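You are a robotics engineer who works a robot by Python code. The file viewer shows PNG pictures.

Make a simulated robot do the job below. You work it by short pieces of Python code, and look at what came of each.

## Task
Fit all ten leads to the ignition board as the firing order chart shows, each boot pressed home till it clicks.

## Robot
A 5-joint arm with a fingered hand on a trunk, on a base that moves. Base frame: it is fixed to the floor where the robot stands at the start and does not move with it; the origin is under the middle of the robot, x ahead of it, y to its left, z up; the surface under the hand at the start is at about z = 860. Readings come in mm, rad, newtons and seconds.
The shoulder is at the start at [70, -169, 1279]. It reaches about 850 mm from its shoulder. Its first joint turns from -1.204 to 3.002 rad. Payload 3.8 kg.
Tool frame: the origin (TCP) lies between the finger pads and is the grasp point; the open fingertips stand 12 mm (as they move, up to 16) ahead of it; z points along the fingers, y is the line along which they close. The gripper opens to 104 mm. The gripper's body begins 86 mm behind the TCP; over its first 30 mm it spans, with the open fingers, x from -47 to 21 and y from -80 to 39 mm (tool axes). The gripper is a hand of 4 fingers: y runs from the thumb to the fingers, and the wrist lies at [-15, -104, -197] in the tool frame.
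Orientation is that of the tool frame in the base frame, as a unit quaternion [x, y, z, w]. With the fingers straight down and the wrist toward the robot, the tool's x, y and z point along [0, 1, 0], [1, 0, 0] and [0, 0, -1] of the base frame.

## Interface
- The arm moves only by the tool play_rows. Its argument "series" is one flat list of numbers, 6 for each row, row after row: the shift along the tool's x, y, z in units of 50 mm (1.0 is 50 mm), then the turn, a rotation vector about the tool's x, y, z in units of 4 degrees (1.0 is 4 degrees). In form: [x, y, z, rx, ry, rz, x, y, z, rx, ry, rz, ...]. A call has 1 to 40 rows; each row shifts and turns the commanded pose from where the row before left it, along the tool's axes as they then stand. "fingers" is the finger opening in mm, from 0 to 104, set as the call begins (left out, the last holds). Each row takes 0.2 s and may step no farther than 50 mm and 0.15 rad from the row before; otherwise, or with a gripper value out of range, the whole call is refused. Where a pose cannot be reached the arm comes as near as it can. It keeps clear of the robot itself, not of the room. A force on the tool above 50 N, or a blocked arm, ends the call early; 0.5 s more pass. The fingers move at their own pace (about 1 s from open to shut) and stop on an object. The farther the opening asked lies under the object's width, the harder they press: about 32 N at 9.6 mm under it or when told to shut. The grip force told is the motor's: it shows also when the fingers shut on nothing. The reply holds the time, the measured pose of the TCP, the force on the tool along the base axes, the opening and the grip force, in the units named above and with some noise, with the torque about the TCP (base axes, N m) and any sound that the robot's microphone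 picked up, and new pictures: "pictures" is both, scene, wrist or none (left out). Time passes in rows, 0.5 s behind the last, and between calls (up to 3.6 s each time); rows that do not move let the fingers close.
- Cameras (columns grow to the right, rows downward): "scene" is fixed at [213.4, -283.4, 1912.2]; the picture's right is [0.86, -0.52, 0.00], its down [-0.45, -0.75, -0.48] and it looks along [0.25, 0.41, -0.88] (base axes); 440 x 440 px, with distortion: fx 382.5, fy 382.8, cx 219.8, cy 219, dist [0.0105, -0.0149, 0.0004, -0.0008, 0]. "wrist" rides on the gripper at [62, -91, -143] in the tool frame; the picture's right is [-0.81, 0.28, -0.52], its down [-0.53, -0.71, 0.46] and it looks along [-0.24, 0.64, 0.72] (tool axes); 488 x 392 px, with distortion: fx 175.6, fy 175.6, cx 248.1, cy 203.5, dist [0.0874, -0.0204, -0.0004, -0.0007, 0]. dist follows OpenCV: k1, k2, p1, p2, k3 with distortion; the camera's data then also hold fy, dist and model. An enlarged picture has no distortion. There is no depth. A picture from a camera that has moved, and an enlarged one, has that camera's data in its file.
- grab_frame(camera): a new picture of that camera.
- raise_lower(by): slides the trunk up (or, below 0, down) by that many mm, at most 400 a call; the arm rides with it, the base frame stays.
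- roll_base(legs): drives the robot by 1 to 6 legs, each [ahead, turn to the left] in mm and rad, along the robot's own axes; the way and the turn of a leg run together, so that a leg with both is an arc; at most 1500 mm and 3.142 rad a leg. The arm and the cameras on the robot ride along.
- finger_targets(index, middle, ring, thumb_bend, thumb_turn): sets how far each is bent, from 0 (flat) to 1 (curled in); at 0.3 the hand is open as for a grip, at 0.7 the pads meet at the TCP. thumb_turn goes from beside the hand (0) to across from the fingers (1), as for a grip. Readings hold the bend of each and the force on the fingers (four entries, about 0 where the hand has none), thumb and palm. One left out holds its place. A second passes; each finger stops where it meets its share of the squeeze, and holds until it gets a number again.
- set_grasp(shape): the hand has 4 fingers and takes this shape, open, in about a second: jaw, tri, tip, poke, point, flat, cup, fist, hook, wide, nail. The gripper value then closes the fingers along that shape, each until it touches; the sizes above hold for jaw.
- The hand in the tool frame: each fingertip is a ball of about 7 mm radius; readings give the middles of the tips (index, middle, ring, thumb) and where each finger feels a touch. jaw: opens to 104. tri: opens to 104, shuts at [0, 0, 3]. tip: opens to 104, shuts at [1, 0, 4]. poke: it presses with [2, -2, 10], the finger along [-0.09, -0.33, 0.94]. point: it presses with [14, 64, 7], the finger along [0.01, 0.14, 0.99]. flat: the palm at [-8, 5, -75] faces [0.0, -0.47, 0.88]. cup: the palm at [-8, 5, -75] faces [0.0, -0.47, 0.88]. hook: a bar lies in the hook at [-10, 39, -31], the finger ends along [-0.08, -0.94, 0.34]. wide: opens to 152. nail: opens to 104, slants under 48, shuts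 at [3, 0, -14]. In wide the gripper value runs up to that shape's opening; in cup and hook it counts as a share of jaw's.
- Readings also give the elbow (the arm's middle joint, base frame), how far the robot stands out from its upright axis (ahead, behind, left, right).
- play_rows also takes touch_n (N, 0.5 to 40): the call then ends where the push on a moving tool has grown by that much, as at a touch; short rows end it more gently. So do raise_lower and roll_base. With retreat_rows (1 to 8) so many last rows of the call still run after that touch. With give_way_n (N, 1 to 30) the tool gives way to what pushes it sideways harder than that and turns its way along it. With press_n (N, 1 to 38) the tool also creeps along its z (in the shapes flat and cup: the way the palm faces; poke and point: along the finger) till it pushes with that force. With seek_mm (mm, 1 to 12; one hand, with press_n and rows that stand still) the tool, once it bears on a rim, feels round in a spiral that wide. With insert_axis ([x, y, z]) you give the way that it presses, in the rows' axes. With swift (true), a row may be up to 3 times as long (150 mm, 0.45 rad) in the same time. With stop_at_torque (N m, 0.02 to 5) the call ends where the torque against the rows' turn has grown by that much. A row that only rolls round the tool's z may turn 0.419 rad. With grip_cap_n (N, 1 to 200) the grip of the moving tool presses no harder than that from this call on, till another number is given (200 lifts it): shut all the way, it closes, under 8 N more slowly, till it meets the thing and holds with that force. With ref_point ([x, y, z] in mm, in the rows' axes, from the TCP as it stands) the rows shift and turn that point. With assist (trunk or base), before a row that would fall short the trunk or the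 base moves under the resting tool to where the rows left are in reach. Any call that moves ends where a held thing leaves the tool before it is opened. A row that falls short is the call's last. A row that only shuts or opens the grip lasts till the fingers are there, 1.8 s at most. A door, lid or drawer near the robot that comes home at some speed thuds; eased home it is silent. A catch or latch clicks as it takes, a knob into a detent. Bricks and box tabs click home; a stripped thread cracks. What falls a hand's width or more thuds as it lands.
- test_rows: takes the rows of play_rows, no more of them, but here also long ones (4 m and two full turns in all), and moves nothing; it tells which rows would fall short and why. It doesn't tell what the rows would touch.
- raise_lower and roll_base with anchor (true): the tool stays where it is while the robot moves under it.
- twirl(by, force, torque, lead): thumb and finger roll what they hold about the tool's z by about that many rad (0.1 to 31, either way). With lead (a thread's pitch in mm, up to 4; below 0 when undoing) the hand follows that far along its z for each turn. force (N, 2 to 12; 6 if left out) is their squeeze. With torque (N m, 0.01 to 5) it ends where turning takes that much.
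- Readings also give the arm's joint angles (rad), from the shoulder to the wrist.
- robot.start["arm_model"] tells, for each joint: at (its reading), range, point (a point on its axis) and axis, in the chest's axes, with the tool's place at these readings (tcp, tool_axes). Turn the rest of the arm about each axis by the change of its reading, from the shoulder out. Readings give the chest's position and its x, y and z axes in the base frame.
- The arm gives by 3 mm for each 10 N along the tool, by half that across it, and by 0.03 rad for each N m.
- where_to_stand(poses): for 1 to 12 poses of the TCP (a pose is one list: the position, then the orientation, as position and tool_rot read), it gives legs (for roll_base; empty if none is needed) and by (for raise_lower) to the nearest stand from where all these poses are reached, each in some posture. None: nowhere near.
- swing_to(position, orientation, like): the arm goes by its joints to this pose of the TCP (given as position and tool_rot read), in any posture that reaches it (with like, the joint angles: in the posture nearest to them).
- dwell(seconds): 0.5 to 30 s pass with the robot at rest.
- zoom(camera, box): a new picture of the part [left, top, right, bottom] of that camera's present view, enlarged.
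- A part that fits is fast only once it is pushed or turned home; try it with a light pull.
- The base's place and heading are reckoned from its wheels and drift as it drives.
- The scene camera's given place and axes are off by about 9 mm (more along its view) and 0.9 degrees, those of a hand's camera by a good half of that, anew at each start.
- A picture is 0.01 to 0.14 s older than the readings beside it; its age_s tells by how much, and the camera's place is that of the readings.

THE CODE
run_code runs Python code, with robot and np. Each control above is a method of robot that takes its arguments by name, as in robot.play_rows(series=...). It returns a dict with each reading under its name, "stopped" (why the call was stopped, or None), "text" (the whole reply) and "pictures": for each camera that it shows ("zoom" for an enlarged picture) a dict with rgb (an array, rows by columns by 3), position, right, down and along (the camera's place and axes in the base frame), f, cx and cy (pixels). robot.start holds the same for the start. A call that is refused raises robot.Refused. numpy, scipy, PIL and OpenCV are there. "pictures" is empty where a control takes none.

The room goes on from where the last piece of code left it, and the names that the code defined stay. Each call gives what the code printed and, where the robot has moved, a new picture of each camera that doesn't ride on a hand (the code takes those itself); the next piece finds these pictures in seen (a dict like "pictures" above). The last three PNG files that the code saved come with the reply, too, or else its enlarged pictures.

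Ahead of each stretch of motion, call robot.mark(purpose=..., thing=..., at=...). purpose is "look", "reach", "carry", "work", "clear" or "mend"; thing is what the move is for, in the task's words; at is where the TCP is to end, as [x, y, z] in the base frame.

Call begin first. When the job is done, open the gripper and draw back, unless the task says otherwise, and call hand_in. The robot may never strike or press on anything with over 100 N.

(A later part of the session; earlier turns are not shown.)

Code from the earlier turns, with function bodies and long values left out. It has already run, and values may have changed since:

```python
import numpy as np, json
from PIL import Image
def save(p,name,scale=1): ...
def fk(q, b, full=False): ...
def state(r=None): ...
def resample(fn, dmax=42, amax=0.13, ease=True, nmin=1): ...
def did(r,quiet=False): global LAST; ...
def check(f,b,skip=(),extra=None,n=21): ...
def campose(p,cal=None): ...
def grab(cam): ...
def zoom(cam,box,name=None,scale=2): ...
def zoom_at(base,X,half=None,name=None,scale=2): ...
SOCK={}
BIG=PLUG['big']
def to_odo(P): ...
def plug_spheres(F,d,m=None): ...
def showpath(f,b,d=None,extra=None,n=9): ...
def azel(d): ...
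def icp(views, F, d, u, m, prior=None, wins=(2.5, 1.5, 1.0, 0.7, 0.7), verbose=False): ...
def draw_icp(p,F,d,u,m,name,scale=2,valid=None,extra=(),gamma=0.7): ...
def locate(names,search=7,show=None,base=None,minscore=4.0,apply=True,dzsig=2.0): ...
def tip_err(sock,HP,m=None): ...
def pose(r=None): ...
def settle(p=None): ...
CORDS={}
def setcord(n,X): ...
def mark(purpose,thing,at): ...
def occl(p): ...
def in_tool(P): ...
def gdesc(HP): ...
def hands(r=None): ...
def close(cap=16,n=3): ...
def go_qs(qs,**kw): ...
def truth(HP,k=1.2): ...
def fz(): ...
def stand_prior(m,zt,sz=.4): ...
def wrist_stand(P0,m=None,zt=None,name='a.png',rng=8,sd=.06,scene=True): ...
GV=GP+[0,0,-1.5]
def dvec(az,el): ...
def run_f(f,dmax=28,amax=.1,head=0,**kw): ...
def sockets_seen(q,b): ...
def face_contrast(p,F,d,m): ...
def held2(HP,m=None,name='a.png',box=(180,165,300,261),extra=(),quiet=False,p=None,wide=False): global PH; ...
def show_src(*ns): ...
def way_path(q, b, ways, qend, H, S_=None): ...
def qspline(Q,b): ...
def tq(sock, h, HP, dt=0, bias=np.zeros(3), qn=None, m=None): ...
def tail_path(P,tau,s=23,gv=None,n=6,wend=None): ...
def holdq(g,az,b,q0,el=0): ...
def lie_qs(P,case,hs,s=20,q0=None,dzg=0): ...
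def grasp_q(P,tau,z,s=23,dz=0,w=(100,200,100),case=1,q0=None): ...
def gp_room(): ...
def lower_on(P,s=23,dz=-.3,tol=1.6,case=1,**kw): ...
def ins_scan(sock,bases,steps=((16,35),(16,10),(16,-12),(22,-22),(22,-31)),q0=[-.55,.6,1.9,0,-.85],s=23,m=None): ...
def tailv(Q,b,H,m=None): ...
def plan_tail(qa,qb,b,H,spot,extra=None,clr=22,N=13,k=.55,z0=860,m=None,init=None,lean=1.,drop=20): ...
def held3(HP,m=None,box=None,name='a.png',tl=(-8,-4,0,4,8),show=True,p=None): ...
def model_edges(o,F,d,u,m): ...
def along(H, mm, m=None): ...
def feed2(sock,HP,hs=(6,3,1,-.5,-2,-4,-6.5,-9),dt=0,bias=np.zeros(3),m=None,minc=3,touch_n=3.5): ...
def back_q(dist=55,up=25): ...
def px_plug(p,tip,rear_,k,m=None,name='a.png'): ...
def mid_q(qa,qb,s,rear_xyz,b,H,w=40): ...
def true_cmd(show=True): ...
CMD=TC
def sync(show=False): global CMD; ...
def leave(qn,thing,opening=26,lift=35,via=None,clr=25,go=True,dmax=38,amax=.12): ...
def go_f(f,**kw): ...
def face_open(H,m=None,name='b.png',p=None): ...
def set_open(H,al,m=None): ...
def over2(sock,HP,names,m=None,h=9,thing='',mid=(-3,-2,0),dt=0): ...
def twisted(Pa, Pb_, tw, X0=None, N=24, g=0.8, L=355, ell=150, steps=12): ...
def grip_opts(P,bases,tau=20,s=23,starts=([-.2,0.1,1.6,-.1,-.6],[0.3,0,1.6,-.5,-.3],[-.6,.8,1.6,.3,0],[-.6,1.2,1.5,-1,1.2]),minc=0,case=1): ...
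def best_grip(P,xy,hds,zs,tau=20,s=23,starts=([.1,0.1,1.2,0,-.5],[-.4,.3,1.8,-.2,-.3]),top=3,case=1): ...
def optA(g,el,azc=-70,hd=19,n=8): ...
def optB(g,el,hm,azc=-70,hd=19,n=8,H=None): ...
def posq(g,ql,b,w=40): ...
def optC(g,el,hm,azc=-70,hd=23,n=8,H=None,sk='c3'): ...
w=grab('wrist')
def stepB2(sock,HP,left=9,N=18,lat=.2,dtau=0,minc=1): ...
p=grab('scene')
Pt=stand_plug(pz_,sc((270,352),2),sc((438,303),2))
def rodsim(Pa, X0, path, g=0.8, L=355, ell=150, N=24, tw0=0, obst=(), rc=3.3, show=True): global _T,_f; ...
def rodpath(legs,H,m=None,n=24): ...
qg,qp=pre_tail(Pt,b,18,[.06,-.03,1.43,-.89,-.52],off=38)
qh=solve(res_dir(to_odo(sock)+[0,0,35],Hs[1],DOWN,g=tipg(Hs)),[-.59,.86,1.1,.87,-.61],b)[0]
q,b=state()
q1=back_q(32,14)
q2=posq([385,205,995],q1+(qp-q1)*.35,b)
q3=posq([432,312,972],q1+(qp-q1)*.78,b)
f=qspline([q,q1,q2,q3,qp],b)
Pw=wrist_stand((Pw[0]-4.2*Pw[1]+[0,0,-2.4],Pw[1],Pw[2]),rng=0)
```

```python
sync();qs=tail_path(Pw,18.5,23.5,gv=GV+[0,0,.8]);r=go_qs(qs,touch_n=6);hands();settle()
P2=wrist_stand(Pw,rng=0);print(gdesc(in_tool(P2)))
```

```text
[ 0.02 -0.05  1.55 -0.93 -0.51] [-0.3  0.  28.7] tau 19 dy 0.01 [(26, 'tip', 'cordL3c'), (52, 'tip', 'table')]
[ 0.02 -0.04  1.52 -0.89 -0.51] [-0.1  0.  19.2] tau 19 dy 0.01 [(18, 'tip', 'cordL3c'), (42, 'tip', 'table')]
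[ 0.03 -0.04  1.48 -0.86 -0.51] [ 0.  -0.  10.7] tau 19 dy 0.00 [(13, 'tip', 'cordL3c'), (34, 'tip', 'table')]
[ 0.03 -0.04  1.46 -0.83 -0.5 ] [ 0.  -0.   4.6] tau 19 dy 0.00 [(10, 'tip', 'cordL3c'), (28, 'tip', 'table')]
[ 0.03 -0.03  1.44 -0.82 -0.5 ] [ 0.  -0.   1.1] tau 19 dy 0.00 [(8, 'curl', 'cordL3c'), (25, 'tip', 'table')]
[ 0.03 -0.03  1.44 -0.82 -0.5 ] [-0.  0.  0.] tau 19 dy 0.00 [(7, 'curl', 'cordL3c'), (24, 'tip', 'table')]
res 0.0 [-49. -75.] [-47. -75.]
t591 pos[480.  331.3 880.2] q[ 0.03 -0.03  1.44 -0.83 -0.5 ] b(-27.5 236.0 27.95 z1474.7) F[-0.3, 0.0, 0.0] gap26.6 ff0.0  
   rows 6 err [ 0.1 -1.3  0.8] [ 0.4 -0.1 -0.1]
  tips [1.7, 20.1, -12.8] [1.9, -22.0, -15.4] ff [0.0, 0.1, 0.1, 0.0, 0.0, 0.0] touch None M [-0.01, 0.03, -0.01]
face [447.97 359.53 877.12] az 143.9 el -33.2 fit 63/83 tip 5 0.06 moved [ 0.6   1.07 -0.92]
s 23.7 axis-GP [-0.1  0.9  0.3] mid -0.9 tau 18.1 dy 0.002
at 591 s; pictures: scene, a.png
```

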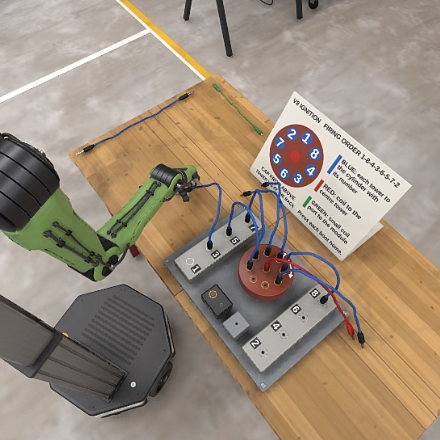

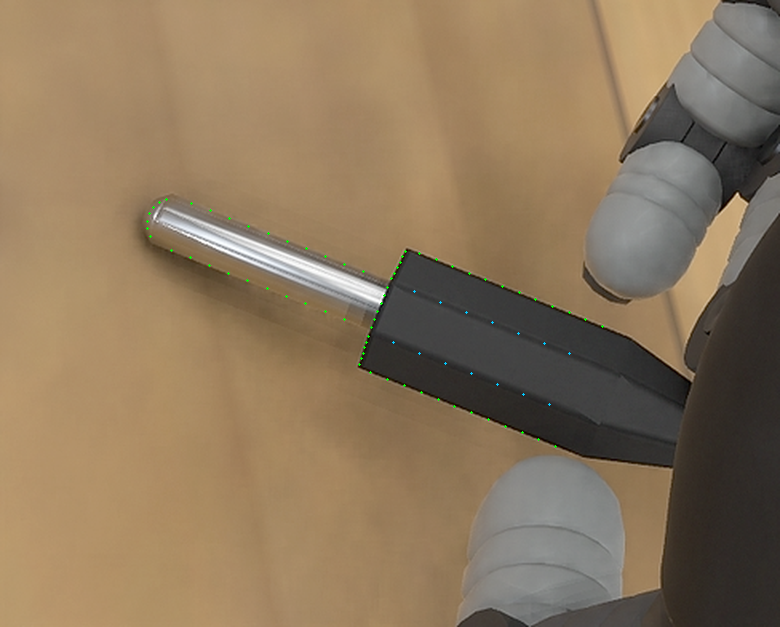

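```python
sync();close(16,5);HP=held2(in_tool(P2));print(fz());X3=CORDS['L3c'];setcord('L3c',None);sock=SOCK['t3']
sync();q,b=state();EX=plug_spheres(HP[0],HP[1]);qh=tq(sock,34,truth(HP),dt=0,qn=qh)
g0=gp_room();print(g0,qh)
f=way_path(q,b,[(g0+[-20,-12,45],143,-44),([352,255,1000],140,-70),([308,130,1025],180,-82),([365,5,1040],240,-85)],qh,HP);showpath(f,b,HP[1],EX,16)
```

```text
t593 pos[480.1 331.2 880.2] q[ 0.03 -0.03  1.44 -0.83 -0.5 ] b(-27.5 236.0 27.95 z1474.7) F[0.5, 0.6, -0.1] gap7.1 ff16.1  ['mean force: [0.03, -0.05, -0.21]']
  tips [9.0, 10.4, -13.9] [2.5, -14.6, -13.8] ff [15.6, 0.0, 0.0, 0.0, 16.3, 0.1] touch [[8.5, 5.1, -9.2], [3.3, -8.8, -9.4]] M [-0.03, -0.02, 0.0]
s 24.4 axis-GP [ 0.2 -0.8 -0.9] mid -2.1 tau 13.5 dy 0.033 roll -9 tilt 61.4 fit 73/76 tip 6 0.09 fc 1.0 tip [55.65 -0.03  1.31]
[ 0.03 -0.05 -0.21]
[463.38 347.14 890.41] [-0.64  1.    1.08  1.16 -0.7 ]
[[ 0.03 -0.03  1.44 -0.83 -0.5 ]
 [-0.18 -0.06  1.7  -0.61 -0.79]
 [-0.65 -0.08  2.02 -0.16 -1.2 ]
 [-1.    0.65  1.96  0.39 -0.99]
 [-1.    1.12  1.45  1.08 -0.89]
 [-0.64  1.    1.08  1.16 -0.7 ]]
0.00 [474. 335. 894.] [-0.67  0.56 -0.48] [ 0.03 -0.03  1.44 -0.83 -0.5 ] (2.9, 'plug', 'table')
0.07 [464. 328. 922.] [-0.62  0.47 -0.62] [-0.1  -0.05  1.61 -0.69 -0.69] (24.2, 'plug', 'table')
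0.13 [442. 320. 952.] [-0.53  0.4  -0.75] [-0.24 -0.08  1.76 -0.55 -0.87] (47.6, 'plug', 'table')
0.20 [412. 307. 974.] [-0.43  0.35 -0.83] [-0.38 -0.12  1.88 -0.42 -1.03] (66.4, 'plug', 'table')
0.27 [382. 282. 991.] [-0.34  0.29 -0.89] [-0.52 -0.13  1.97 -0.29 -1.14] (79.8, 'plug', 'table')
0.33 [ 357.  245. 1002.] [-0.26  0.22 -0.94] [-0.65 -0.07  2.02 -0.16 -1.2 ] (89.3, 'plug', 'table')
0.40 [ 338.  203. 1012.] [-0.19  0.14 -0.97] [-0.77  0.08  2.05 -0.02 -1.17] (77.7, 'plug', 'bankL')
0.47 [ 324.  167. 1021.] [-0.16  0.07 -0.99] [-0.88  0.29  2.05  0.13 -1.1 ] (54.3, 'plug', 'bankL')
0.53 [ 314.  136. 1025.] [-0.14  0.02 -0.99] [-0.96  0.53  2.    0.3  -1.02] (48.7, 'plug', 'bankL')
0.60 [ 308.  105. 1027.] [-0.13 -0.02 -0.99] [-1.02  0.75  1.91  0.5  -0.96] (51.3, 'plug', 'bankL')
0.67 [ 313.   69. 1028.] [-0.11 -0.05 -0.99] [-1.05  0.93  1.78  0.72 -0.93] (52.5, 'plug', 'bankL')
0.73 [ 331.   31. 1033.] [-0.08 -0.07 -0.99] [-1.05  1.06  1.62  0.92 -0.92] (60.4, 'plug', 'coil')
0.80 [ 361.   -5. 1041.] [-0.05 -0.08 -1.  ] [-1.    1.12  1.46  1.07 -0.89] (63.2, 'plug', 'coil')
0.87 [ 399.  -33. 1044.] [-0.02 -0.07 -1.  ] [-0.91  1.12  1.32  1.15 -0.84] (54.3, 'plug', 'cap')
0.93 [ 439.  -54. 1042.] [-0.   -0.05 -1.  ] [-0.79  1.07  1.2   1.17 -0.78] (40.3, 'plug', 'cap')
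1.00 [ 476.  -69. 1035.] [ 0. -0. -1.] [-0.64  1.    1.08  1.16 -0.7 ] (25.2, 'tip', 'cordL5c')
at 593 s; pictures: scene, a.png
```

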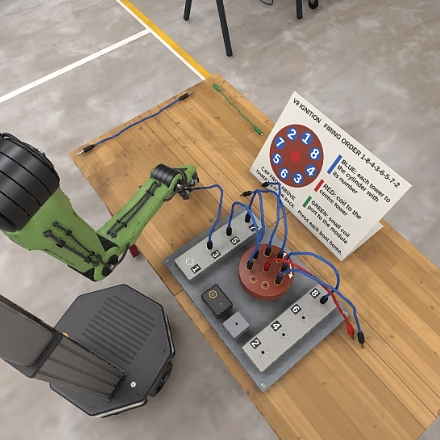

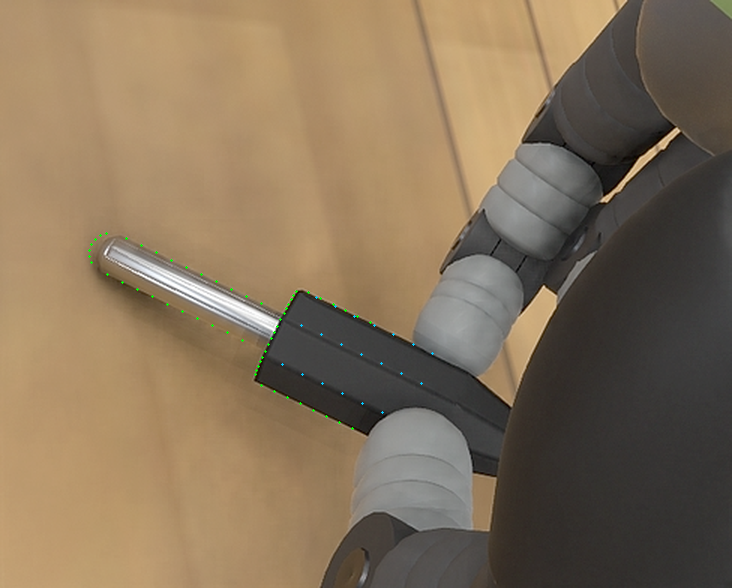

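```python
for i in range(2):
    r=did(robot.dwell(seconds=.5));hands()
print(r['text'])
H3=held3(HP,tl=(-4,0,4));face_open(H3)
```

```text
t594 pos[480.  331.5 880.3] q[ 0.03 -0.03  1.44 -0.83 -0.5 ] b(-27.5 236.0 27.95 z1474.7) F[0.3, -0.5, -0.2] gap7.8 ff15.7  ['mean force: [-0.13, 0.1, 0.17]']
  tips [3.1, 10.5, -13.2] [4.8, -14.3, -14.8] ff [15.4, 0.1, 0.1, 0.0, 15.9, 0.1] touch [[3.9, 5.8, -12.0], [2.8, -9.4, -12.5]] M [-0.01, 0.02, -0.01]
t594 pos[480.  331.6 880.3] q[ 0.03 -0.03  1.44 -0.83 -0.5 ] b(-27.5 236.0 27.95 z1474.7) F[1.0, 0.0, -0.6] gap7.8 ff15.8  ['mean force: [-0.29, -0.4, 0.08]']
  tips [3.1, 10.5, -13.2] [4.8, -14.3, -14.8] ff [15.4, 0.0, 0.0, 0.0, 15.9, 0.0] touch [[4.4, 6.0, -12.2], [3.0, -8.8, -11.4]] M [0.0, -0.01, 0.03]
time_s: 594.4
position: [480.0, 331.6, 880.3]
tool_rot: [0.331, 0.934, -0.066, 0.117]
wrist_force: [1.0, 0.0, -0.6]
mean force: [-0.29, -0.4, 0.08]
moment: [0.0, -0.01, 0.03]
finger_gap: 7.8
finger_force: 15.8
shape: nail
bend: [0.74, 1.0, 1.0, 0.5, 1.0]
finger forces: [15.4, 0.0, 0.0, 0.0, 15.9, 0.0]
fingertips: [[3.1, 10.5, -13.2], [-7.9, -1.7, -57.6], [-24.7, -4.0, -65.0], [4.8, -14.3, -14.8]]
touch: [[4.4, 6.0, -12.2], -, -, [3.0, -8.8, -11.4]]
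joint angles: [0.033, -0.033, 0.0, 1.44, 0.0, -0.827, -0.501]
elbow: [143.1, 147.4, 1136.0]
trunk travel left (down, up): [-927.0, 13.0]
robot x, y, heading: [-28.0, 236.2, 0.488]
stands out: [542.0, 272.0, 309.0, 309.0]
chest position: [-27.5, 236.0, 1474.7]
chest axes: [[0.8833, 0.4687, 0.0], [-0.4687, 0.8833, 0.0001], [0.0001, -0.0001, 1.0]]
stops so far: 1, the hardest at 53 N
-4 s 24.6 axis-GP [ 0.3 -0.6 -0.9] mid -1.9 tau 14.7 dy 0.074 tip [55.5   2.4   2.39] kinds [(20, 20), (16, 26), (0, 10), (5, 7), (17, 17)] rms 0.073 sc 52.3
0 s 24.6 axis-GP [ 0.3 -0.6 -0.9] mid -1.9 tau 14.7 dy 0.074 tip [55.5   2.4   2.38] kinds [(20, 20), (16, 26), (0, 10), (5, 7), (17, 17)] rms 0.072 sc 52.3
4 s 24.5 axis-GP [ 0.3 -0.6 -0.8] mid -1.9 tau 16.3 dy 0.092 tip [54.88  3.47  3.89] kinds [(20, 20), (16, 26), (0, 10), (3, 7), (17, 17)] rms 0.071 sc 47.3
held s 24.6 axis-GP [ 0.3 -0.6 -0.9] mid -1.9 tau 15.2 dy 0.080 tip [55.29  2.76  2.89] n 3
face opens -6.8 (model -5.5) shift -0.11 rms 0.014 n 45
at 594 s; pictures: scene, a.png, b.png
```

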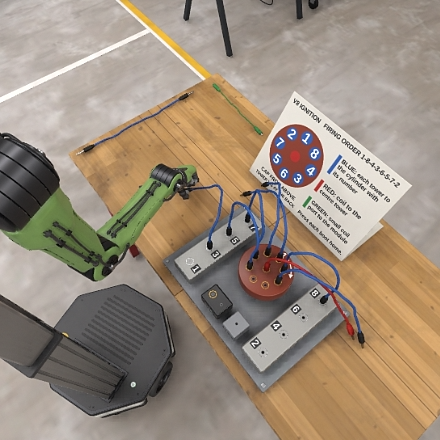

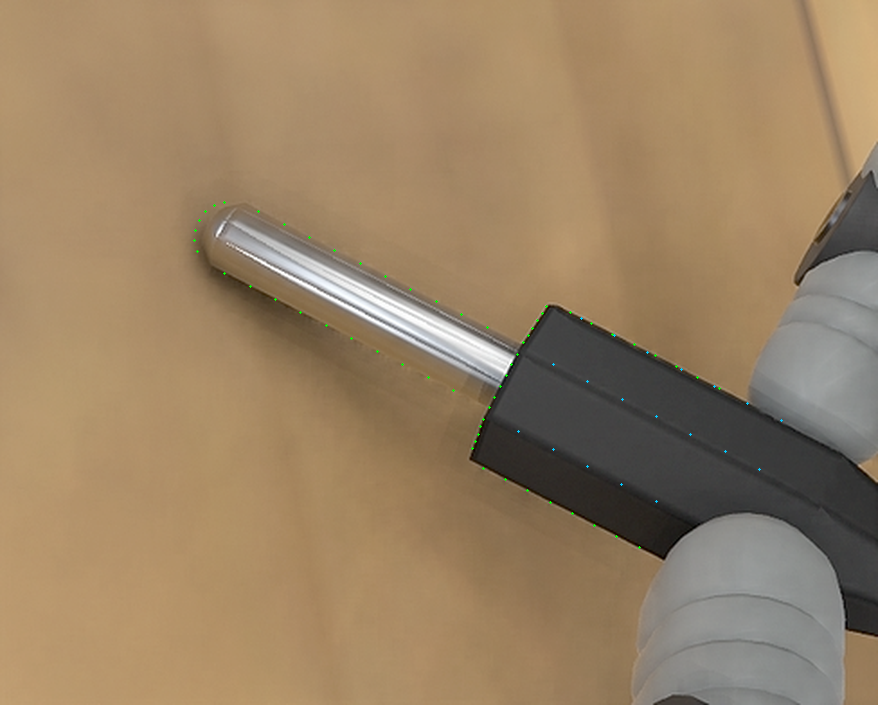

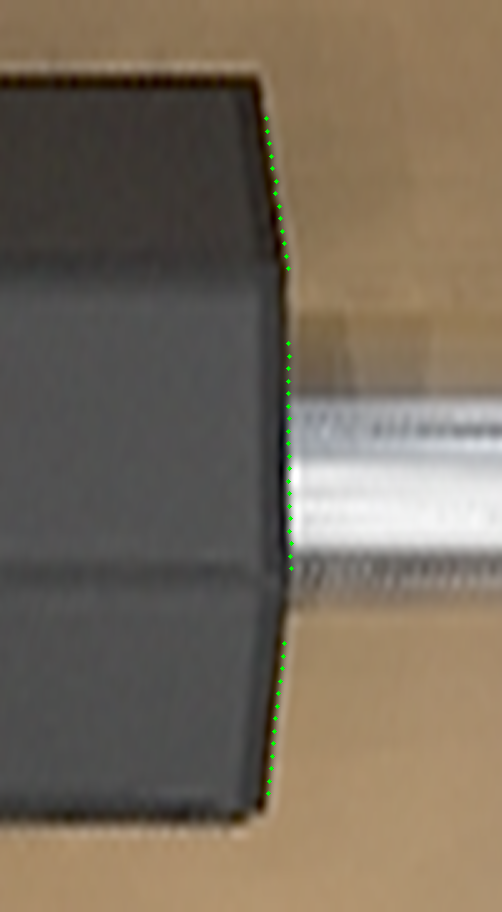

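```python
pA=zoom('wrist',(190,180,290,260));r=did(robot.dwell(seconds=2.5));hands();pB=zoom('wrist',(190,180,290,260))
A_,B__=pA['rgb'].astype(float),pB['rgb'].astype(float)
Image.fromarray(np.vstack([np.hstack([A_,B__]),np.hstack([np.clip(128+3*(B__-A_),0,255),np.zeros_like(A_)])]).astype(np.uint8)).save('a.png')
H3=held3(H3,tl=(0,),name=None)
```

```text
t597 pos[480.  331.5 880.2] q[ 0.03 -0.03  1.44 -0.83 -0.5 ] b(-27.5 236.1 27.95 z1474.7) F[-0.5, 0.0, 0.2] gap7.8 ff16.4  ['mean force: [-0.06, 0.09, 0.07]']
  tips [3.1, 10.5, -13.2] [4.1, -13.2, -15.3] ff [16.0, 0.1, 0.1, 0.0, 16.1, 0.1] touch [[4.7, 6.5, -11.8], [3.5, -9.8, -11.5]] M [-0.01, 0.0, -0.02]
0 s 24.2 axis-GP [ 0.2 -0.3 -0.6] mid -1.3 tau 17.5 dy 0.086 tip [54.21  3.33  5.15] kinds [(20, 20), (16, 26), (0, 10), (2, 7), (17, 17)] rms 0.078 sc 41.7
held s 24.2 axis-GP [ 0.2 -0.3 -0.6] mid -1.3 tau 17.5 dy 0.086 tip [54.21  3.33  5.15] n 1
at 597 s; pictures: scene, a.png
```

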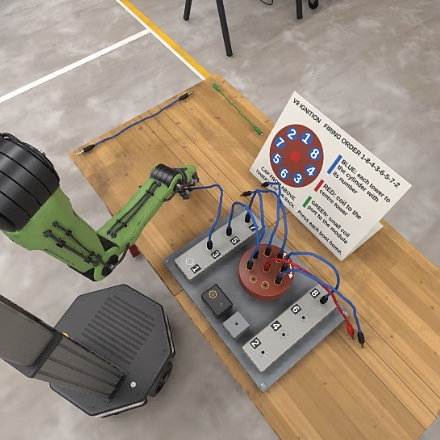

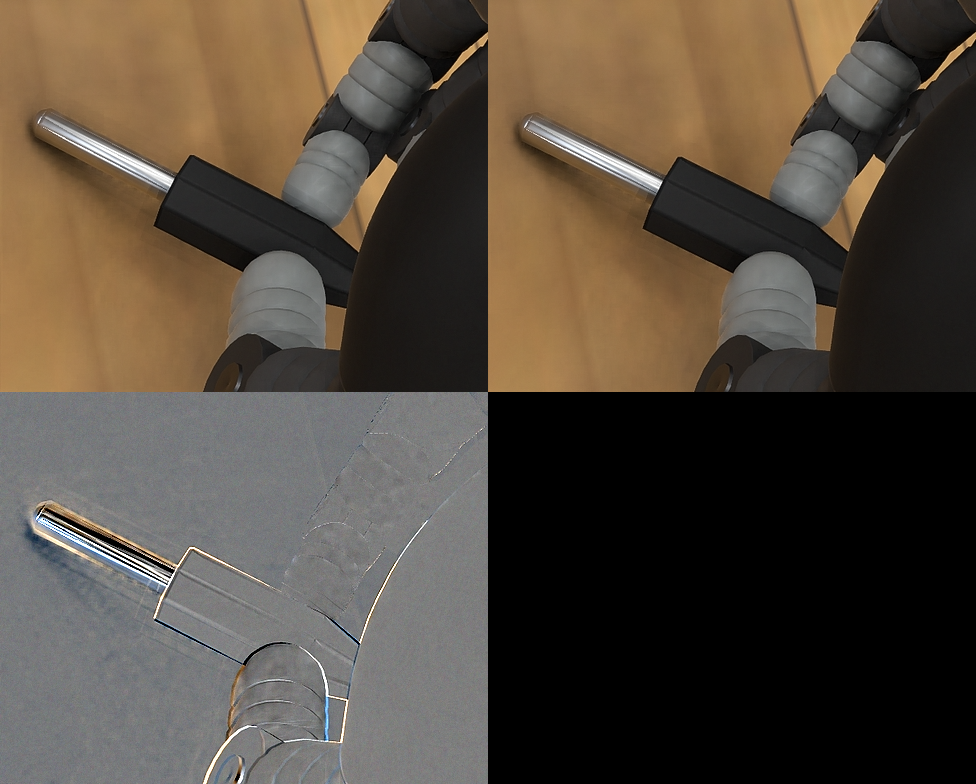

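```python
sync();t,R=pose();mark('mend','shallow grip on the free end of the blue lead',t+R[:,2]*2)
r=did(robot.play_rows(series=[0]*6*2+[0.6/50,0,1.0/50,0,0,0]*2,fingers=24));sync();hands()
P2=wrist_stand(P2,rng=0);print(gdesc(in_tool(P2)))
```

```text
t599 pos[479.7 333.8 877.2] q[ 0.03 -0.04  1.43 -0.81 -0.5 ] b(-27.7 236.0 27.96 z1474.7) F[-0.6, -0.3, -0.1] gap24.4 ff0.1  
  tips [2.0, 20.3, -13.9] [3.0, -20.1, -15.5] ff [0.0, 0.1, 0.0, 0.0, 0.0, 0.0] touch None M [-0.02, 0.01, -0.02]
face [452.07 360.04 873.45] az 145.1 el -24.5 fit 43/58 tip 4 0.14 moved [ 4.1   0.51 -3.67]
s 18.8 axis-GP [-1.   3.6  6.9] mid 0.1 tau 9.4 dy -0.026
at 599 s; pictures: scene, a.png
```

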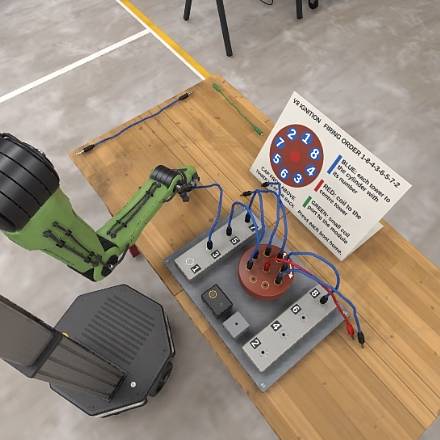

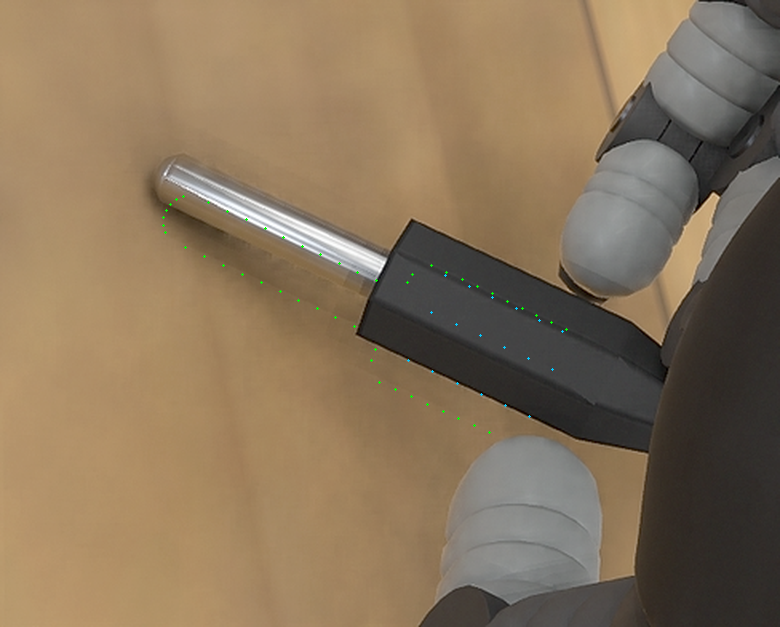

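```python
def refit_stand(P0,m=None,azs=(0,-4,4),els=(0,-3,3),offs=(0,-3,3,-6,6),name='a.png'):
    m=m or BIG;settle();F,d,u=P0;p=zoom_at(grab('wrist'),F,50);vv=occl(p);O=campose(p)[0];az,el=azel(d);v=(F-O)/np.linalg.norm(F-O);e1=np.cross(v,d);e1/=np.linalg.norm(e1);out=[]
    for da in azs:
        for of in offs:
            for ax in(0,2.5,-2.5):
                d0=dvec(az+da,el);pr=lambda F_,d_,u_:np.r_[stand_prior(m,860,.6)(F_,d_,u_),(d_-d0)/.1];dF=e1*of+d*ax;dF-=v*dF[2]/v[2]*(abs(v[2])>.3)
                o=icp([(p,vv)],F+dF,d0,u,m,pr,(2,1.3,.9,.7));fc=face_contrast(p,o[0],o[1],m);out.append((o[3]['n']-.5*(o[3]['of']-o[3]['n'])-60*o[3]['rms']+30*fc,o,fc))
    s_,o,fc=max(out,key=lambda x:x[0]);F,d,u,inf=o;draw_icp(p,F,d,u,m,name,1.6,valid=vv)
    print('face',F,'az %.1f el %.1f'%tuple(azel(d)),'fit %d/%d %.2f fc %.1f'%(inf['n'],inf['of'],inf['rms'],fc));return F,d,u
P2=refit_stand(Pw);print(gdesc(in_tool(P2)))
```

```text
face [448.19 363.85 877.62] az 138.3 el -34.1 fit 61/79 0.07 fc 1.0
s 22.1 axis-GP [ 0.8  1.8 -2.7] mid 0.1 tau 18.9 dy 0.081
at 599 s; pictures: a.png
```

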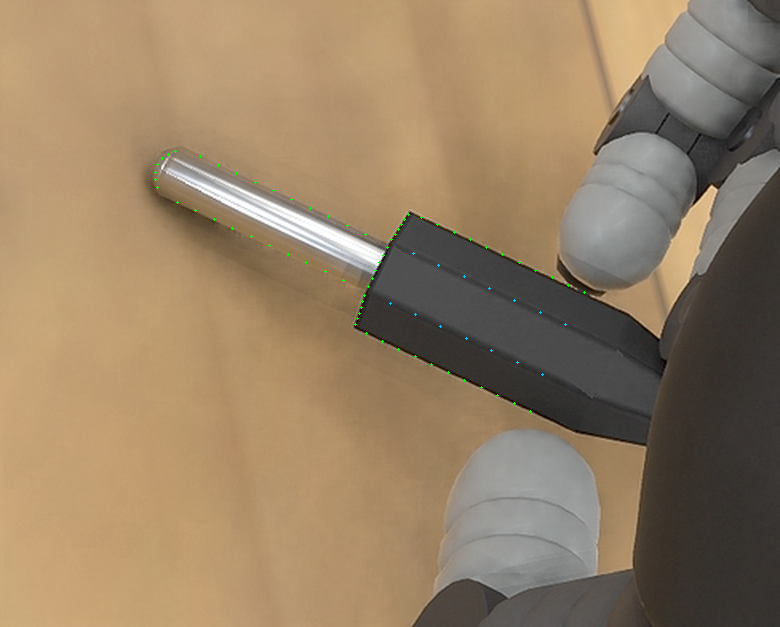

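```python
sync();close(16,6);H0=in_tool(P2);H0=(H0[0]-H0[1]*0-[0,3,0],H0[1]*[1,.3,1]/np.linalg.norm(H0[1]*[1,.3,1]),H0[2]);HP=held2(H0,wide=True);HP=held3(HP,tl=(-3,0,3));face_open(HP);print(fz())
```

```text
t601 pos[479.6 333.6 877.4] q[ 0.03 -0.04  1.43 -0.81 -0.5 ] b(-27.5 236.1 27.95 z1474.7) F[-0.4, 0.0, 0.0] gap10.1 ff16.0  ['mean force: [-0.06, -0.09, 0.14]']
  tips [3.2, 11.6, -14.0] [2.4, -14.3, -14.6] ff [14.1, 0.0, 0.1, 0.0, 13.9, 0.1] touch [[2.9, 7.1, -14.2], [1.8, -9.3, -14.9]] M [0.02, 0.01, -0.03]
s 21.9 axis-GP [ 1.1  1.1 -3.2] mid -1.4 tau 19.9 dy 0.052 roll -11 tilt 55.0 fit 69/72 tip 6 0.08 fc 1.0 tip [52.4   2.82  3.89]
-3 s 21.9 axis-GP [ 1.1  1.  -3.2] mid -1.4 tau 19.9 dy 0.053 tip [52.33  2.76  3.98] kinds [(17, 20), (19, 26), (0, 10), (4, 7), (17, 17)] rms 0.074 sc 26.7
0 s 21.9 axis-GP [ 1.1  1.  -3.2] mid -1.4 tau 19.9 dy 0.053 tip [52.33  2.77  3.98] kinds [(17, 20), (19, 26), (0, 10), (4, 7), (17, 17)] rms 0.074 sc 26.7
3 s 21.9 axis-GP [ 1.1  1.  -3.2] mid -1.4 tau 19.9 dy 0.053 tip [52.33  2.77  3.98] kinds [(17, 20), (19, 26), (0, 10), (4, 7), (17, 17)] rms 0.074 sc 26.7
held s 21.9 axis-GP [ 1.1  1.  -3.2] mid -1.4 tau 19.9 dy 0.053 tip [52.33  2.77  3.98] n 3
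face opens -6.0 (model -7.7) shift 0.22 rms 0.062 n 45
[-0.06 -0.09  0.14]
at 601 s; pictures: scene, a.png, b.png
```

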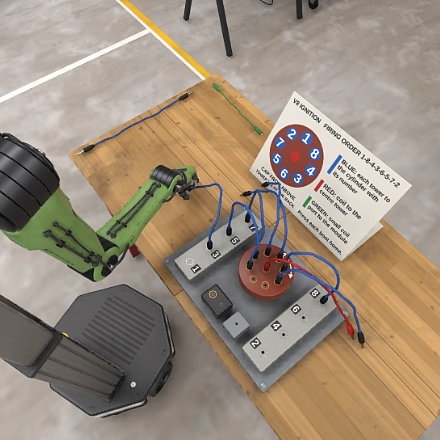

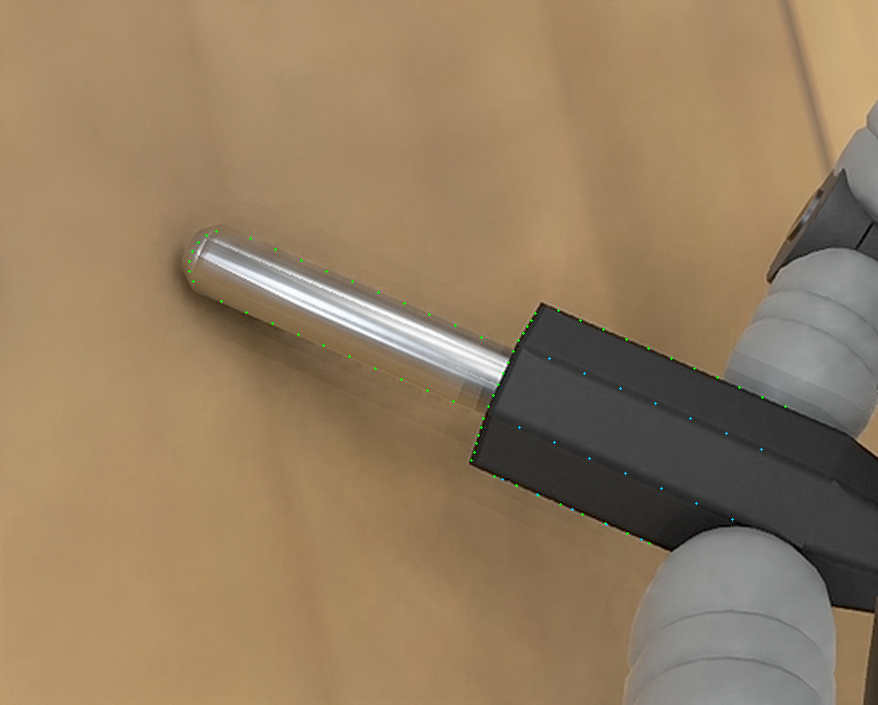

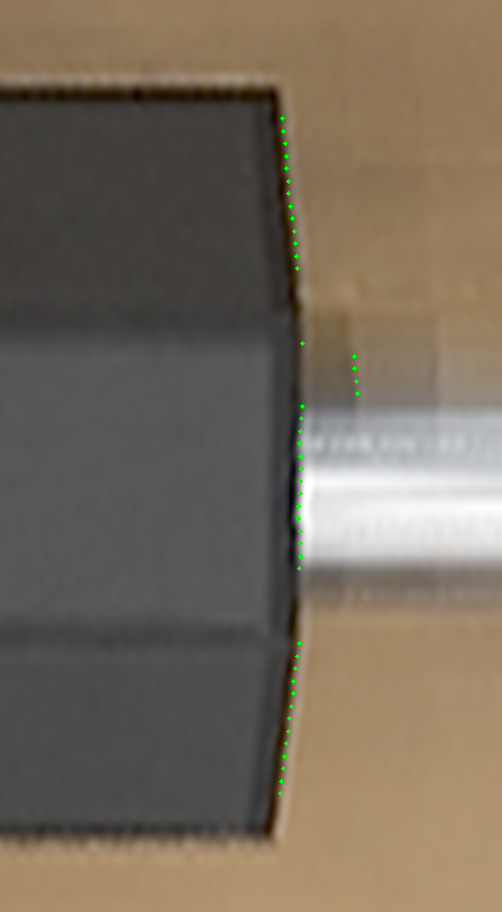

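```python
sync();q,b=state();HP=(HP[0]*[1,.3,1],HP[1]*[1,0,1]/np.linalg.norm(HP[1]*[1,0,1]),HP[2]);EX=plug_spheres(HP[0],HP[1]);qh=tq(sock+[-6,-2,0],40,truth(HP),dt=0,qn=qh);g0=gp_room()
f=way_path(q,b,[(g0+[-20,-12,45],143,-44),([355,250,1000],140,-68),([308,130,1025],180,-82),([365,5,1042],240,-85)],qh,HP);print(check(lambda s:f(.08+.92*s),b,(),EX,41),min(f(s)[1] for s in np.linspace(0,1,50)))
mark('carry','blue lead to tower 3',fk(qh,b)[0]);run_f(f,dmax=24,amax=.08);hands();sync()
w=grab('wrist');save(w,'c.png',2)
H2=held2(HP,wide=True);print(sockets_seen(*state()))
p=grab('scene');zoom_at(p,np.array([460,30,1040.]),50,'b.png',2);
```

```text
[[ 0.03 -0.04  1.43 -0.81 -0.5 ]
 [-0.14 -0.06  1.7  -0.74 -0.67]
 [-0.63 -0.03  2.08 -0.33 -1.01]
 [-1.01  0.72  2.01  0.31 -0.85]
 [-1.04  1.22  1.48  1.06 -0.79]
 [-0.7   1.06  1.11  1.13 -0.58]]
(((30.8, 'tip', 'cordb7'), np.float64(1.0)), np.float64(0.06)) -0.09923985367509155
Traceback (most recent call last):
  File "code396", line 3, in <module>
    mark('carry','blue lead to tower 3',fk(qh,b)[0]);run_f(f,dmax=24,amax=.08);hands();sync()
                                                     ~~~~~^^^^^^^^^^^^^^^^^^^^
  File "code173", line 3, in run_f
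    q,b=state();return go_qs([q]*head+[f(s) for s in resample(lambda s:fk(f(s),b),dmax,amax,nmin=2)],**kw)
                       ~~~~~^^^^^^^^^^^^^^^^^^^^^^^^^^^^^^^^^^^^^^^^^^^^^^^^^^^^^^^^^^^^^^^^^^^^^^^^^^^^^^
  File "code117", line 14, in go_qs
    return run_poses(PO,**kw)
  File "code159", line 7, in run_poses
    if 'every row is in reach' not in tx: raise Short('dry run: '+tx[:400])
                                          ^^^^^^^^^^^^^^^^^^^^^^^^^^^^^^^^^
Short: dry run: would fall short: row 7, 8, 9, 10, 11, 12, 13, 14, 15, 16, 17, 18, 19, 20, 21, 22, 23, 24, 25, 26, 27, 28, 29, 30, 31, 32, 33 (row 7: the arm would meet the robot's body; short by 23.0 mm and 0.07 rad; another posture of the arm reaches the last pose; with assist the robot looks for a place from which the rows are in reach)
fingertips at the last pose, as now bent (base frame): [[471.0, -62.0, 103
at 601 s; pictures: scene
```

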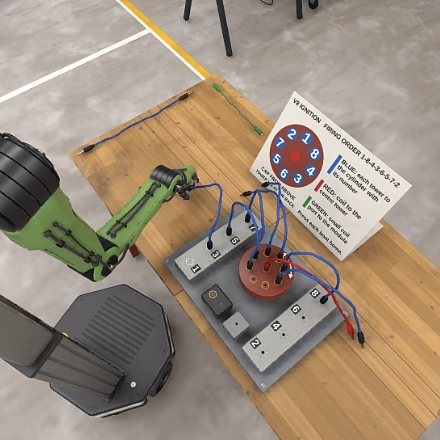

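```python
def dry(f,b,dmax=24,amax=.08):
    q=state()[0];t0,R0_=fk(q,b);PO=[]
    for s in resample(lambda s:fk(f(s),b),dmax,amax,nmin=2):
        t,R=fk(f(s),b);PO.append((t-t0+CMD[0],R@R0_.T@CMD[1]))
    return PO
show_src('run_poses')
qa=posq(g0+[-15,-22,45],np.array([-.14,.02,1.7,-.74,-.58]),b,w=120);qb_=posq([372,225,1000],np.array([-.6,.2,2.06,-.3,-.85]),b,w=120)
f=qspline([q,qa,qb_,[-1.01,.75,2.0,.33,-.85],[-1.04,1.22,1.48,1.06,-.79],qh],b);showpath(f,b,HP[1],EX,16)
```

```text
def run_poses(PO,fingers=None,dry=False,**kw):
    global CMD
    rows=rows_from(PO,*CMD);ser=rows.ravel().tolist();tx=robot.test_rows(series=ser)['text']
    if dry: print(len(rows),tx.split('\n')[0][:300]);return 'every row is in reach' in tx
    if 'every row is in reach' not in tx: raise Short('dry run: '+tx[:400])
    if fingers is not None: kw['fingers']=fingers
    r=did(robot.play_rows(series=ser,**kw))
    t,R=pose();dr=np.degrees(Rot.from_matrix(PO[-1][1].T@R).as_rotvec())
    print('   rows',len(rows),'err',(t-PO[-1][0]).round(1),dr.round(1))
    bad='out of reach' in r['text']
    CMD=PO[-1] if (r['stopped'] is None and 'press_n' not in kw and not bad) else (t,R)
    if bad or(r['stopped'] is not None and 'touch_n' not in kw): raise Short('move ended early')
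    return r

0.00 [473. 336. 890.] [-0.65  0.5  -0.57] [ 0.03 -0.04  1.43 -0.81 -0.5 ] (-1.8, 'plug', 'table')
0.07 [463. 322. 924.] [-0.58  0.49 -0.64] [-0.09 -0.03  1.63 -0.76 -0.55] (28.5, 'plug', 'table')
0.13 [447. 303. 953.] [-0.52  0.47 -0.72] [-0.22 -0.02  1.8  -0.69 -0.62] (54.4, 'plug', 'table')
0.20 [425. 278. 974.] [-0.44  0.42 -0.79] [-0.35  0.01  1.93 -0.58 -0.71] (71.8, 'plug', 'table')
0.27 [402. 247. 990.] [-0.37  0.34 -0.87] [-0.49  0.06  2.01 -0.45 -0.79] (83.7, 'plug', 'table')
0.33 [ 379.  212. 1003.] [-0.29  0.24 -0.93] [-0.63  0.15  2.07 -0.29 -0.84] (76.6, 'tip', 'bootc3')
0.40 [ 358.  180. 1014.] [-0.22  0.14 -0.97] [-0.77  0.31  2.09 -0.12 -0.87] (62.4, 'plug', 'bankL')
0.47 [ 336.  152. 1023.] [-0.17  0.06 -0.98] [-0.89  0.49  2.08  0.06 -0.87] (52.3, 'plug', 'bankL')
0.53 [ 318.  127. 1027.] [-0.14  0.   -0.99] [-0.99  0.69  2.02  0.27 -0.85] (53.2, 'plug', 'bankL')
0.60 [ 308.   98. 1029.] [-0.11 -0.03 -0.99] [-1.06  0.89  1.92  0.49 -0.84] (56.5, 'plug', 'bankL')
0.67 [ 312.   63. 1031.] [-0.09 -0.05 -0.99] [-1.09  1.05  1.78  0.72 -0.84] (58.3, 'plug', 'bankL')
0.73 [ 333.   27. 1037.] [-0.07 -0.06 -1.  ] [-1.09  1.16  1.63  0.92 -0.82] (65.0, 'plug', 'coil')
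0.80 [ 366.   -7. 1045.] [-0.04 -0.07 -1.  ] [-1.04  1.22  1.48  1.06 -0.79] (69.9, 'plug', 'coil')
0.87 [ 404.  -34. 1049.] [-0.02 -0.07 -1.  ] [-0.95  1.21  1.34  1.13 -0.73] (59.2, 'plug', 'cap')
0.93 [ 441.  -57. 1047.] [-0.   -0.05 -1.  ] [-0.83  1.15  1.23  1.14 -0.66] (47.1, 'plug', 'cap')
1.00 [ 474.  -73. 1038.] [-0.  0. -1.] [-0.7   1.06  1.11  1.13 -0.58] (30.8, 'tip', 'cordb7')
at 601 s; pictures: none, as the robot has not moved
```

```python
qs=[f(s) for s in resample(lambda s:fk(f(s),b),24,.08,nmin=2)];print(len(qs));ok=go_qs(qs,dry=True)
if ok:
    mark('carry','blue lead to tower 3',fk(qh,b)[0]);go_qs(qs);hands();sync()
    w=grab('wrist');save(w,'c.png',2)
    H2=held2(HP,wide=True);print(sockets_seen(*state()))
    p=grab('scene');zoom_at(p,np.array([460,30,1040.]),50,'b.png',2);
```

```text
33
33 every row is in reach
t608 pos[ 487.5  -67.6 1036.5] q[-0.69  1.06  1.11  1.13 -0.59] b(-27.4 235.9 27.95 z1474.7) F[0.6, -0.3, -0.3] gap9.6 ff16.3  
   rows 33 err [-0.5 -1.6 -0.6] [ 0.1 -0.3  0. ]
  tips [3.2, 11.6, -14.0] [3.1, -14.1, -15.1] ff [13.9, 0.1, 0.0, 0.0, 13.5, 0.0] touch [[3.5, 7.3, -14.5], [2.8, -8.3, -15.4]] M [0.0, -0.03, 0.01]
s 22.9 axis-GP [ 0.9  0.7 -2.8] mid -1.2 tau 17.8 dy 0.025 roll -14 tilt 2.6 fit 74/77 tip 7 0.07 fc 0.7 tip [53.71  1.03  2.78]
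['t3', 't6', 'coil', 'gc', 'gm']
at 608 s; pictures: scene, c.png, a.png, b.png
```

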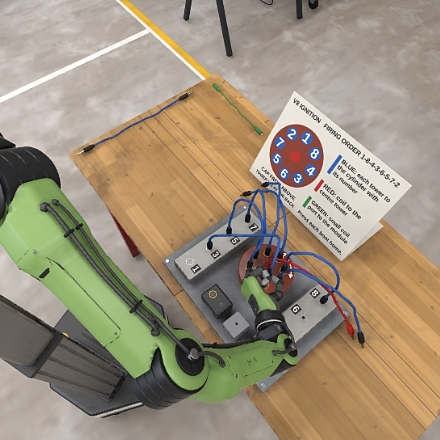

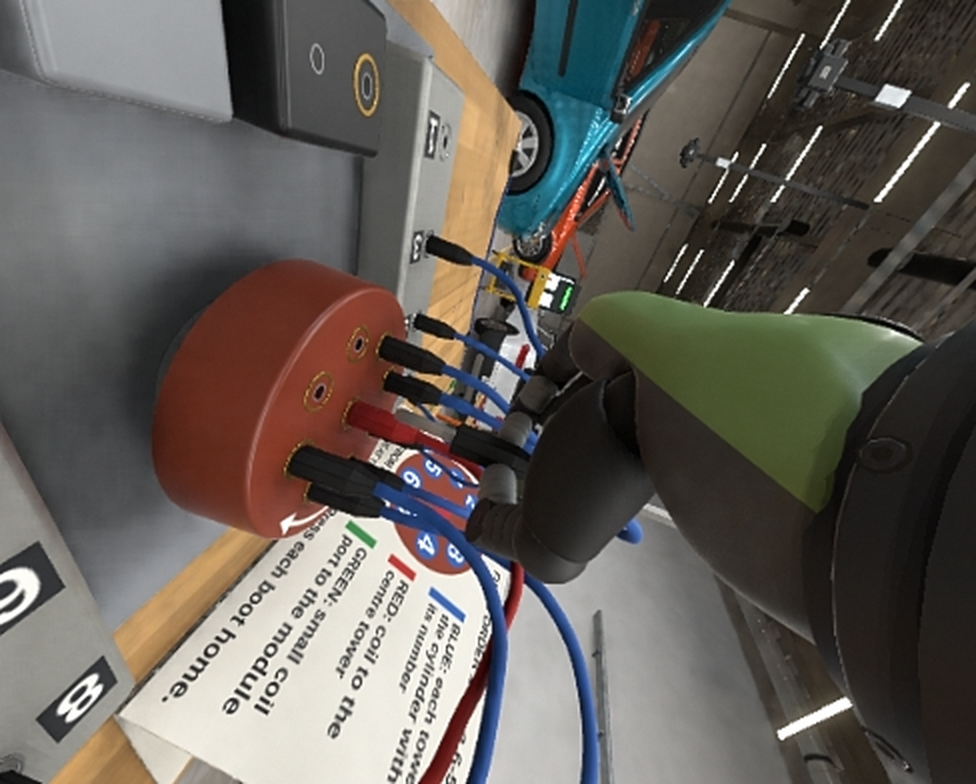

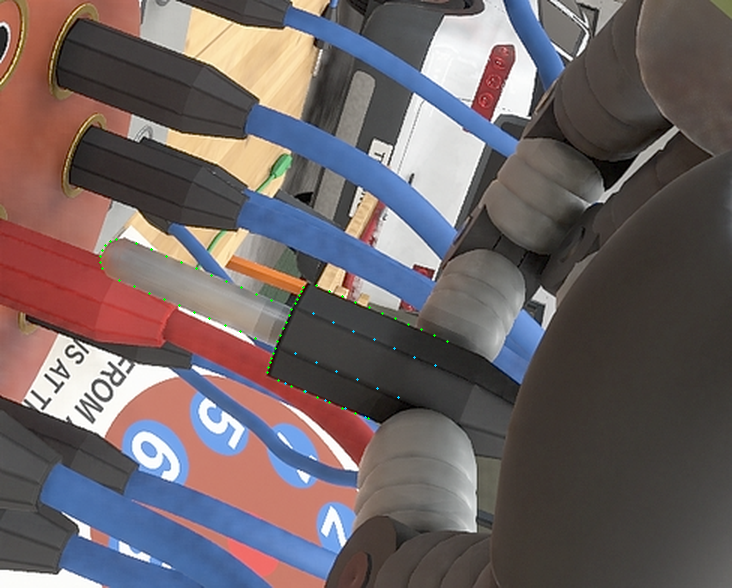

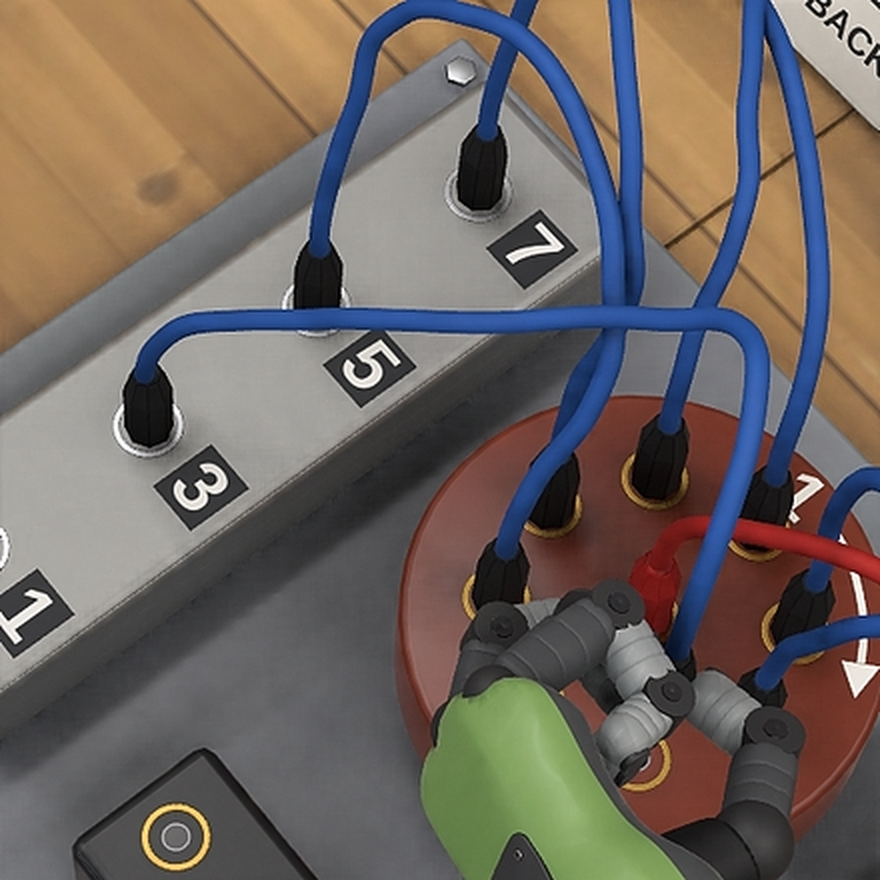

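```python
locate(['t3','t6','coil','gc']);H3=held3(H2,tl=(-4,0,4),show=False);al,a0,_=face_open(H3);print(tip_err(sock,truth(H3)))
HP=H3;H4=over2(sock,HP,['t3','t6','coil'],thing='blue lead to tower 3')
```

```text
locate: shift [0.38 0.12 0.4 ] turn -0.06 {'t3': 0.01, 't6': 0.03, 'coil': 0.08, 'gc': 0.05}
held s 22.8 axis-GP [ 0.9  0.6 -2.9] mid -1.2 tau 17.8 dy 0.025 tip [53.69  0.99  2.75] n 3
face opens -6.0 (model -5.3) shift -0.02 rms 0.013 n 45
[-6.74 -4.73 38.67]
[[(23, 'tip', 'cordL5c'), (25, 'tip', 'cordb7')], [(20, 'tip', 'cordL5c'), (22, 'tip', 'boott5')]]
t610 pos[ 492.4  -62.1 1008. ] q[-0.64  0.95  1.11  1.01 -0.65] b(-28.4 237.4 27.96 z1475.1) F[-0.3, 0.7, 0.8] gap9.5 ff15.8  
   rows 5 err [-0.7  0.6  0.2] [0.1 0.1 0.1]
  tips [3.2, 11.6, -14.0] [3.1, -14.1, -15.1] ff [14.0, 0.0, 0.0, 0.1, 13.7, 0.0] touch [[3.1, 7.5, -14.3], [2.8, -8.6, -14.9]] M [0.0, 0.0, -0.01]
held s 22.7 axis-GP [ 1.   0.6 -2.8] mid -1.2 tau 20.4 dy 0.015 tip [52.89  0.37  5.11] n 3
face opens -8.0 (model -7.2) shift -0.05 rms 0.018 n 45
locate: shift [-1.41 -0.22  0.14] turn -0.14 {'t3': 0.01, 't6': 0.02, 'coil': 0.04}
tip-socket [0.97 0.69 9.49] with the former fit [-1.6   0.53  9.44]
at 610 s; pictures: scene, a.png, b.png
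```

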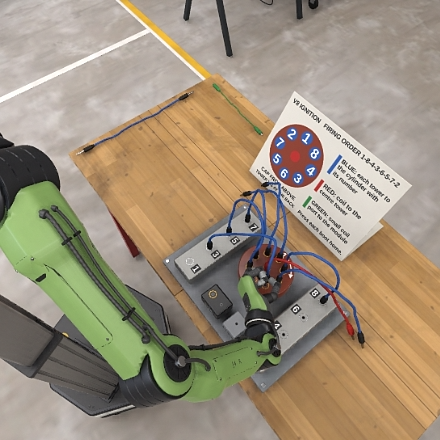

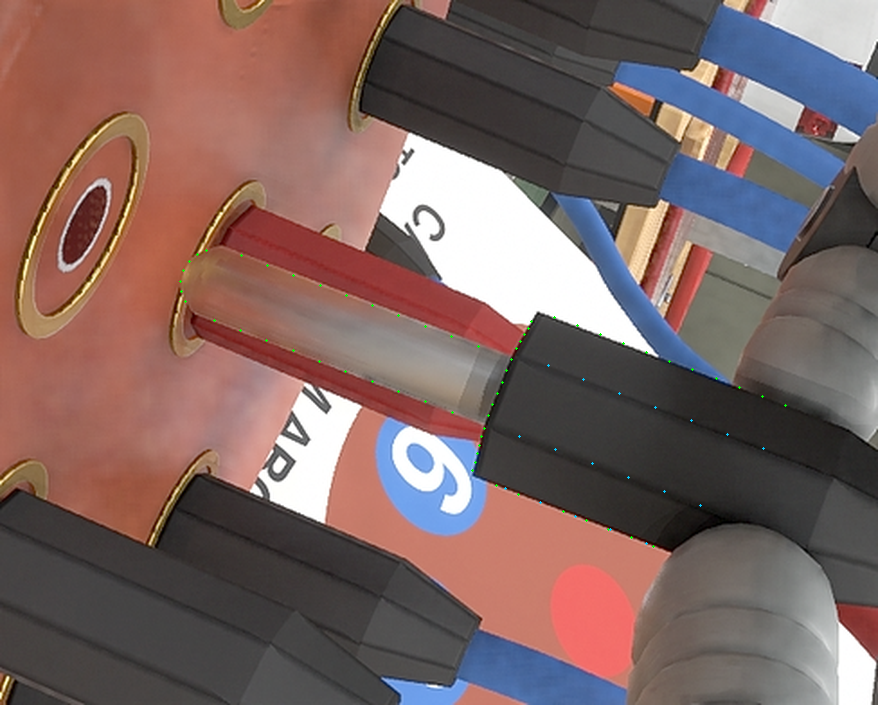

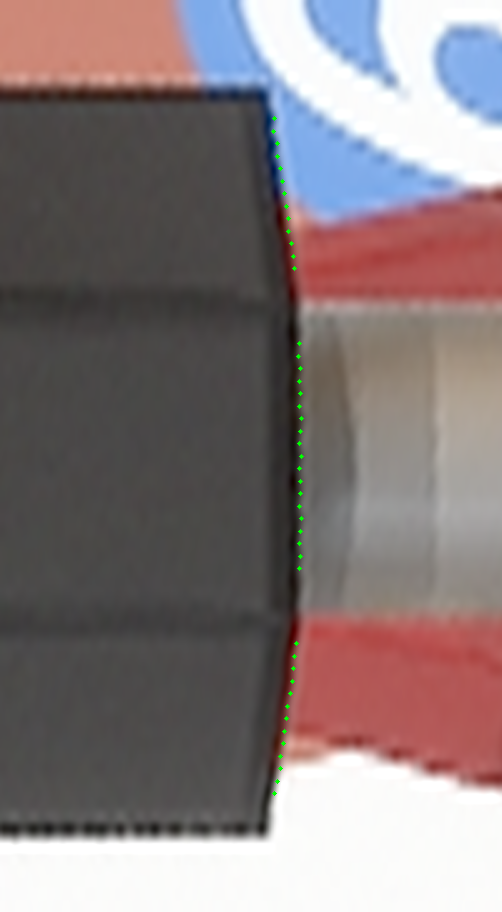

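```python
H5=held3(H4,tl=(0,),show=False);al,a0,_=face_open(H5);HP=set_open(H5,min(al,a0)-.3);sync();mark('work','press the blue boot into tower 3',to_odo(sock)+[12,0,20]);r=feed2(sock,HP)
```

```text
held s 22.7 axis-GP [ 1.   0.6 -2.8] mid -1.2 tau 20.4 dy 0.015 tip [52.89  0.35  5.08] n 1
face opens -8.0 (model -7.2) shift -0.04 rms 0.018 n 45
s 22.9 axis-GP [ 1.1  0.6 -2.8] mid -1.2 tau 21.3 dy 0.025 tip [52.85  0.89  5.93]
clear (14, 'finger', 'boott5')
t612 pos[493.4 -64.4 988.9] q[-0.62  0.92  1.13  0.91 -0.62] b(-28.6 237.7 27.96 z1475.3) F[0.1, 0.8, 0.3] gap9.6 ff16.0  
   rows 8 err [-0.7 -0.3 -0.1] [ 0.1 -0.1  0.2]
  tips [3.2, 11.6, -14.0] [3.1, -14.1, -15.1] ff [14.4, 0.0, 0.1, 0.0, 13.6, 0.0] touch [[3.5, 7.6, -13.7], [3.3, -8.6, -15.5]] M [0.06, 0.0, 0.02]
tip-socket [-1.58  0.68 -7.7 ]
at 612 s; pictures: scene, b.png, a.png
```

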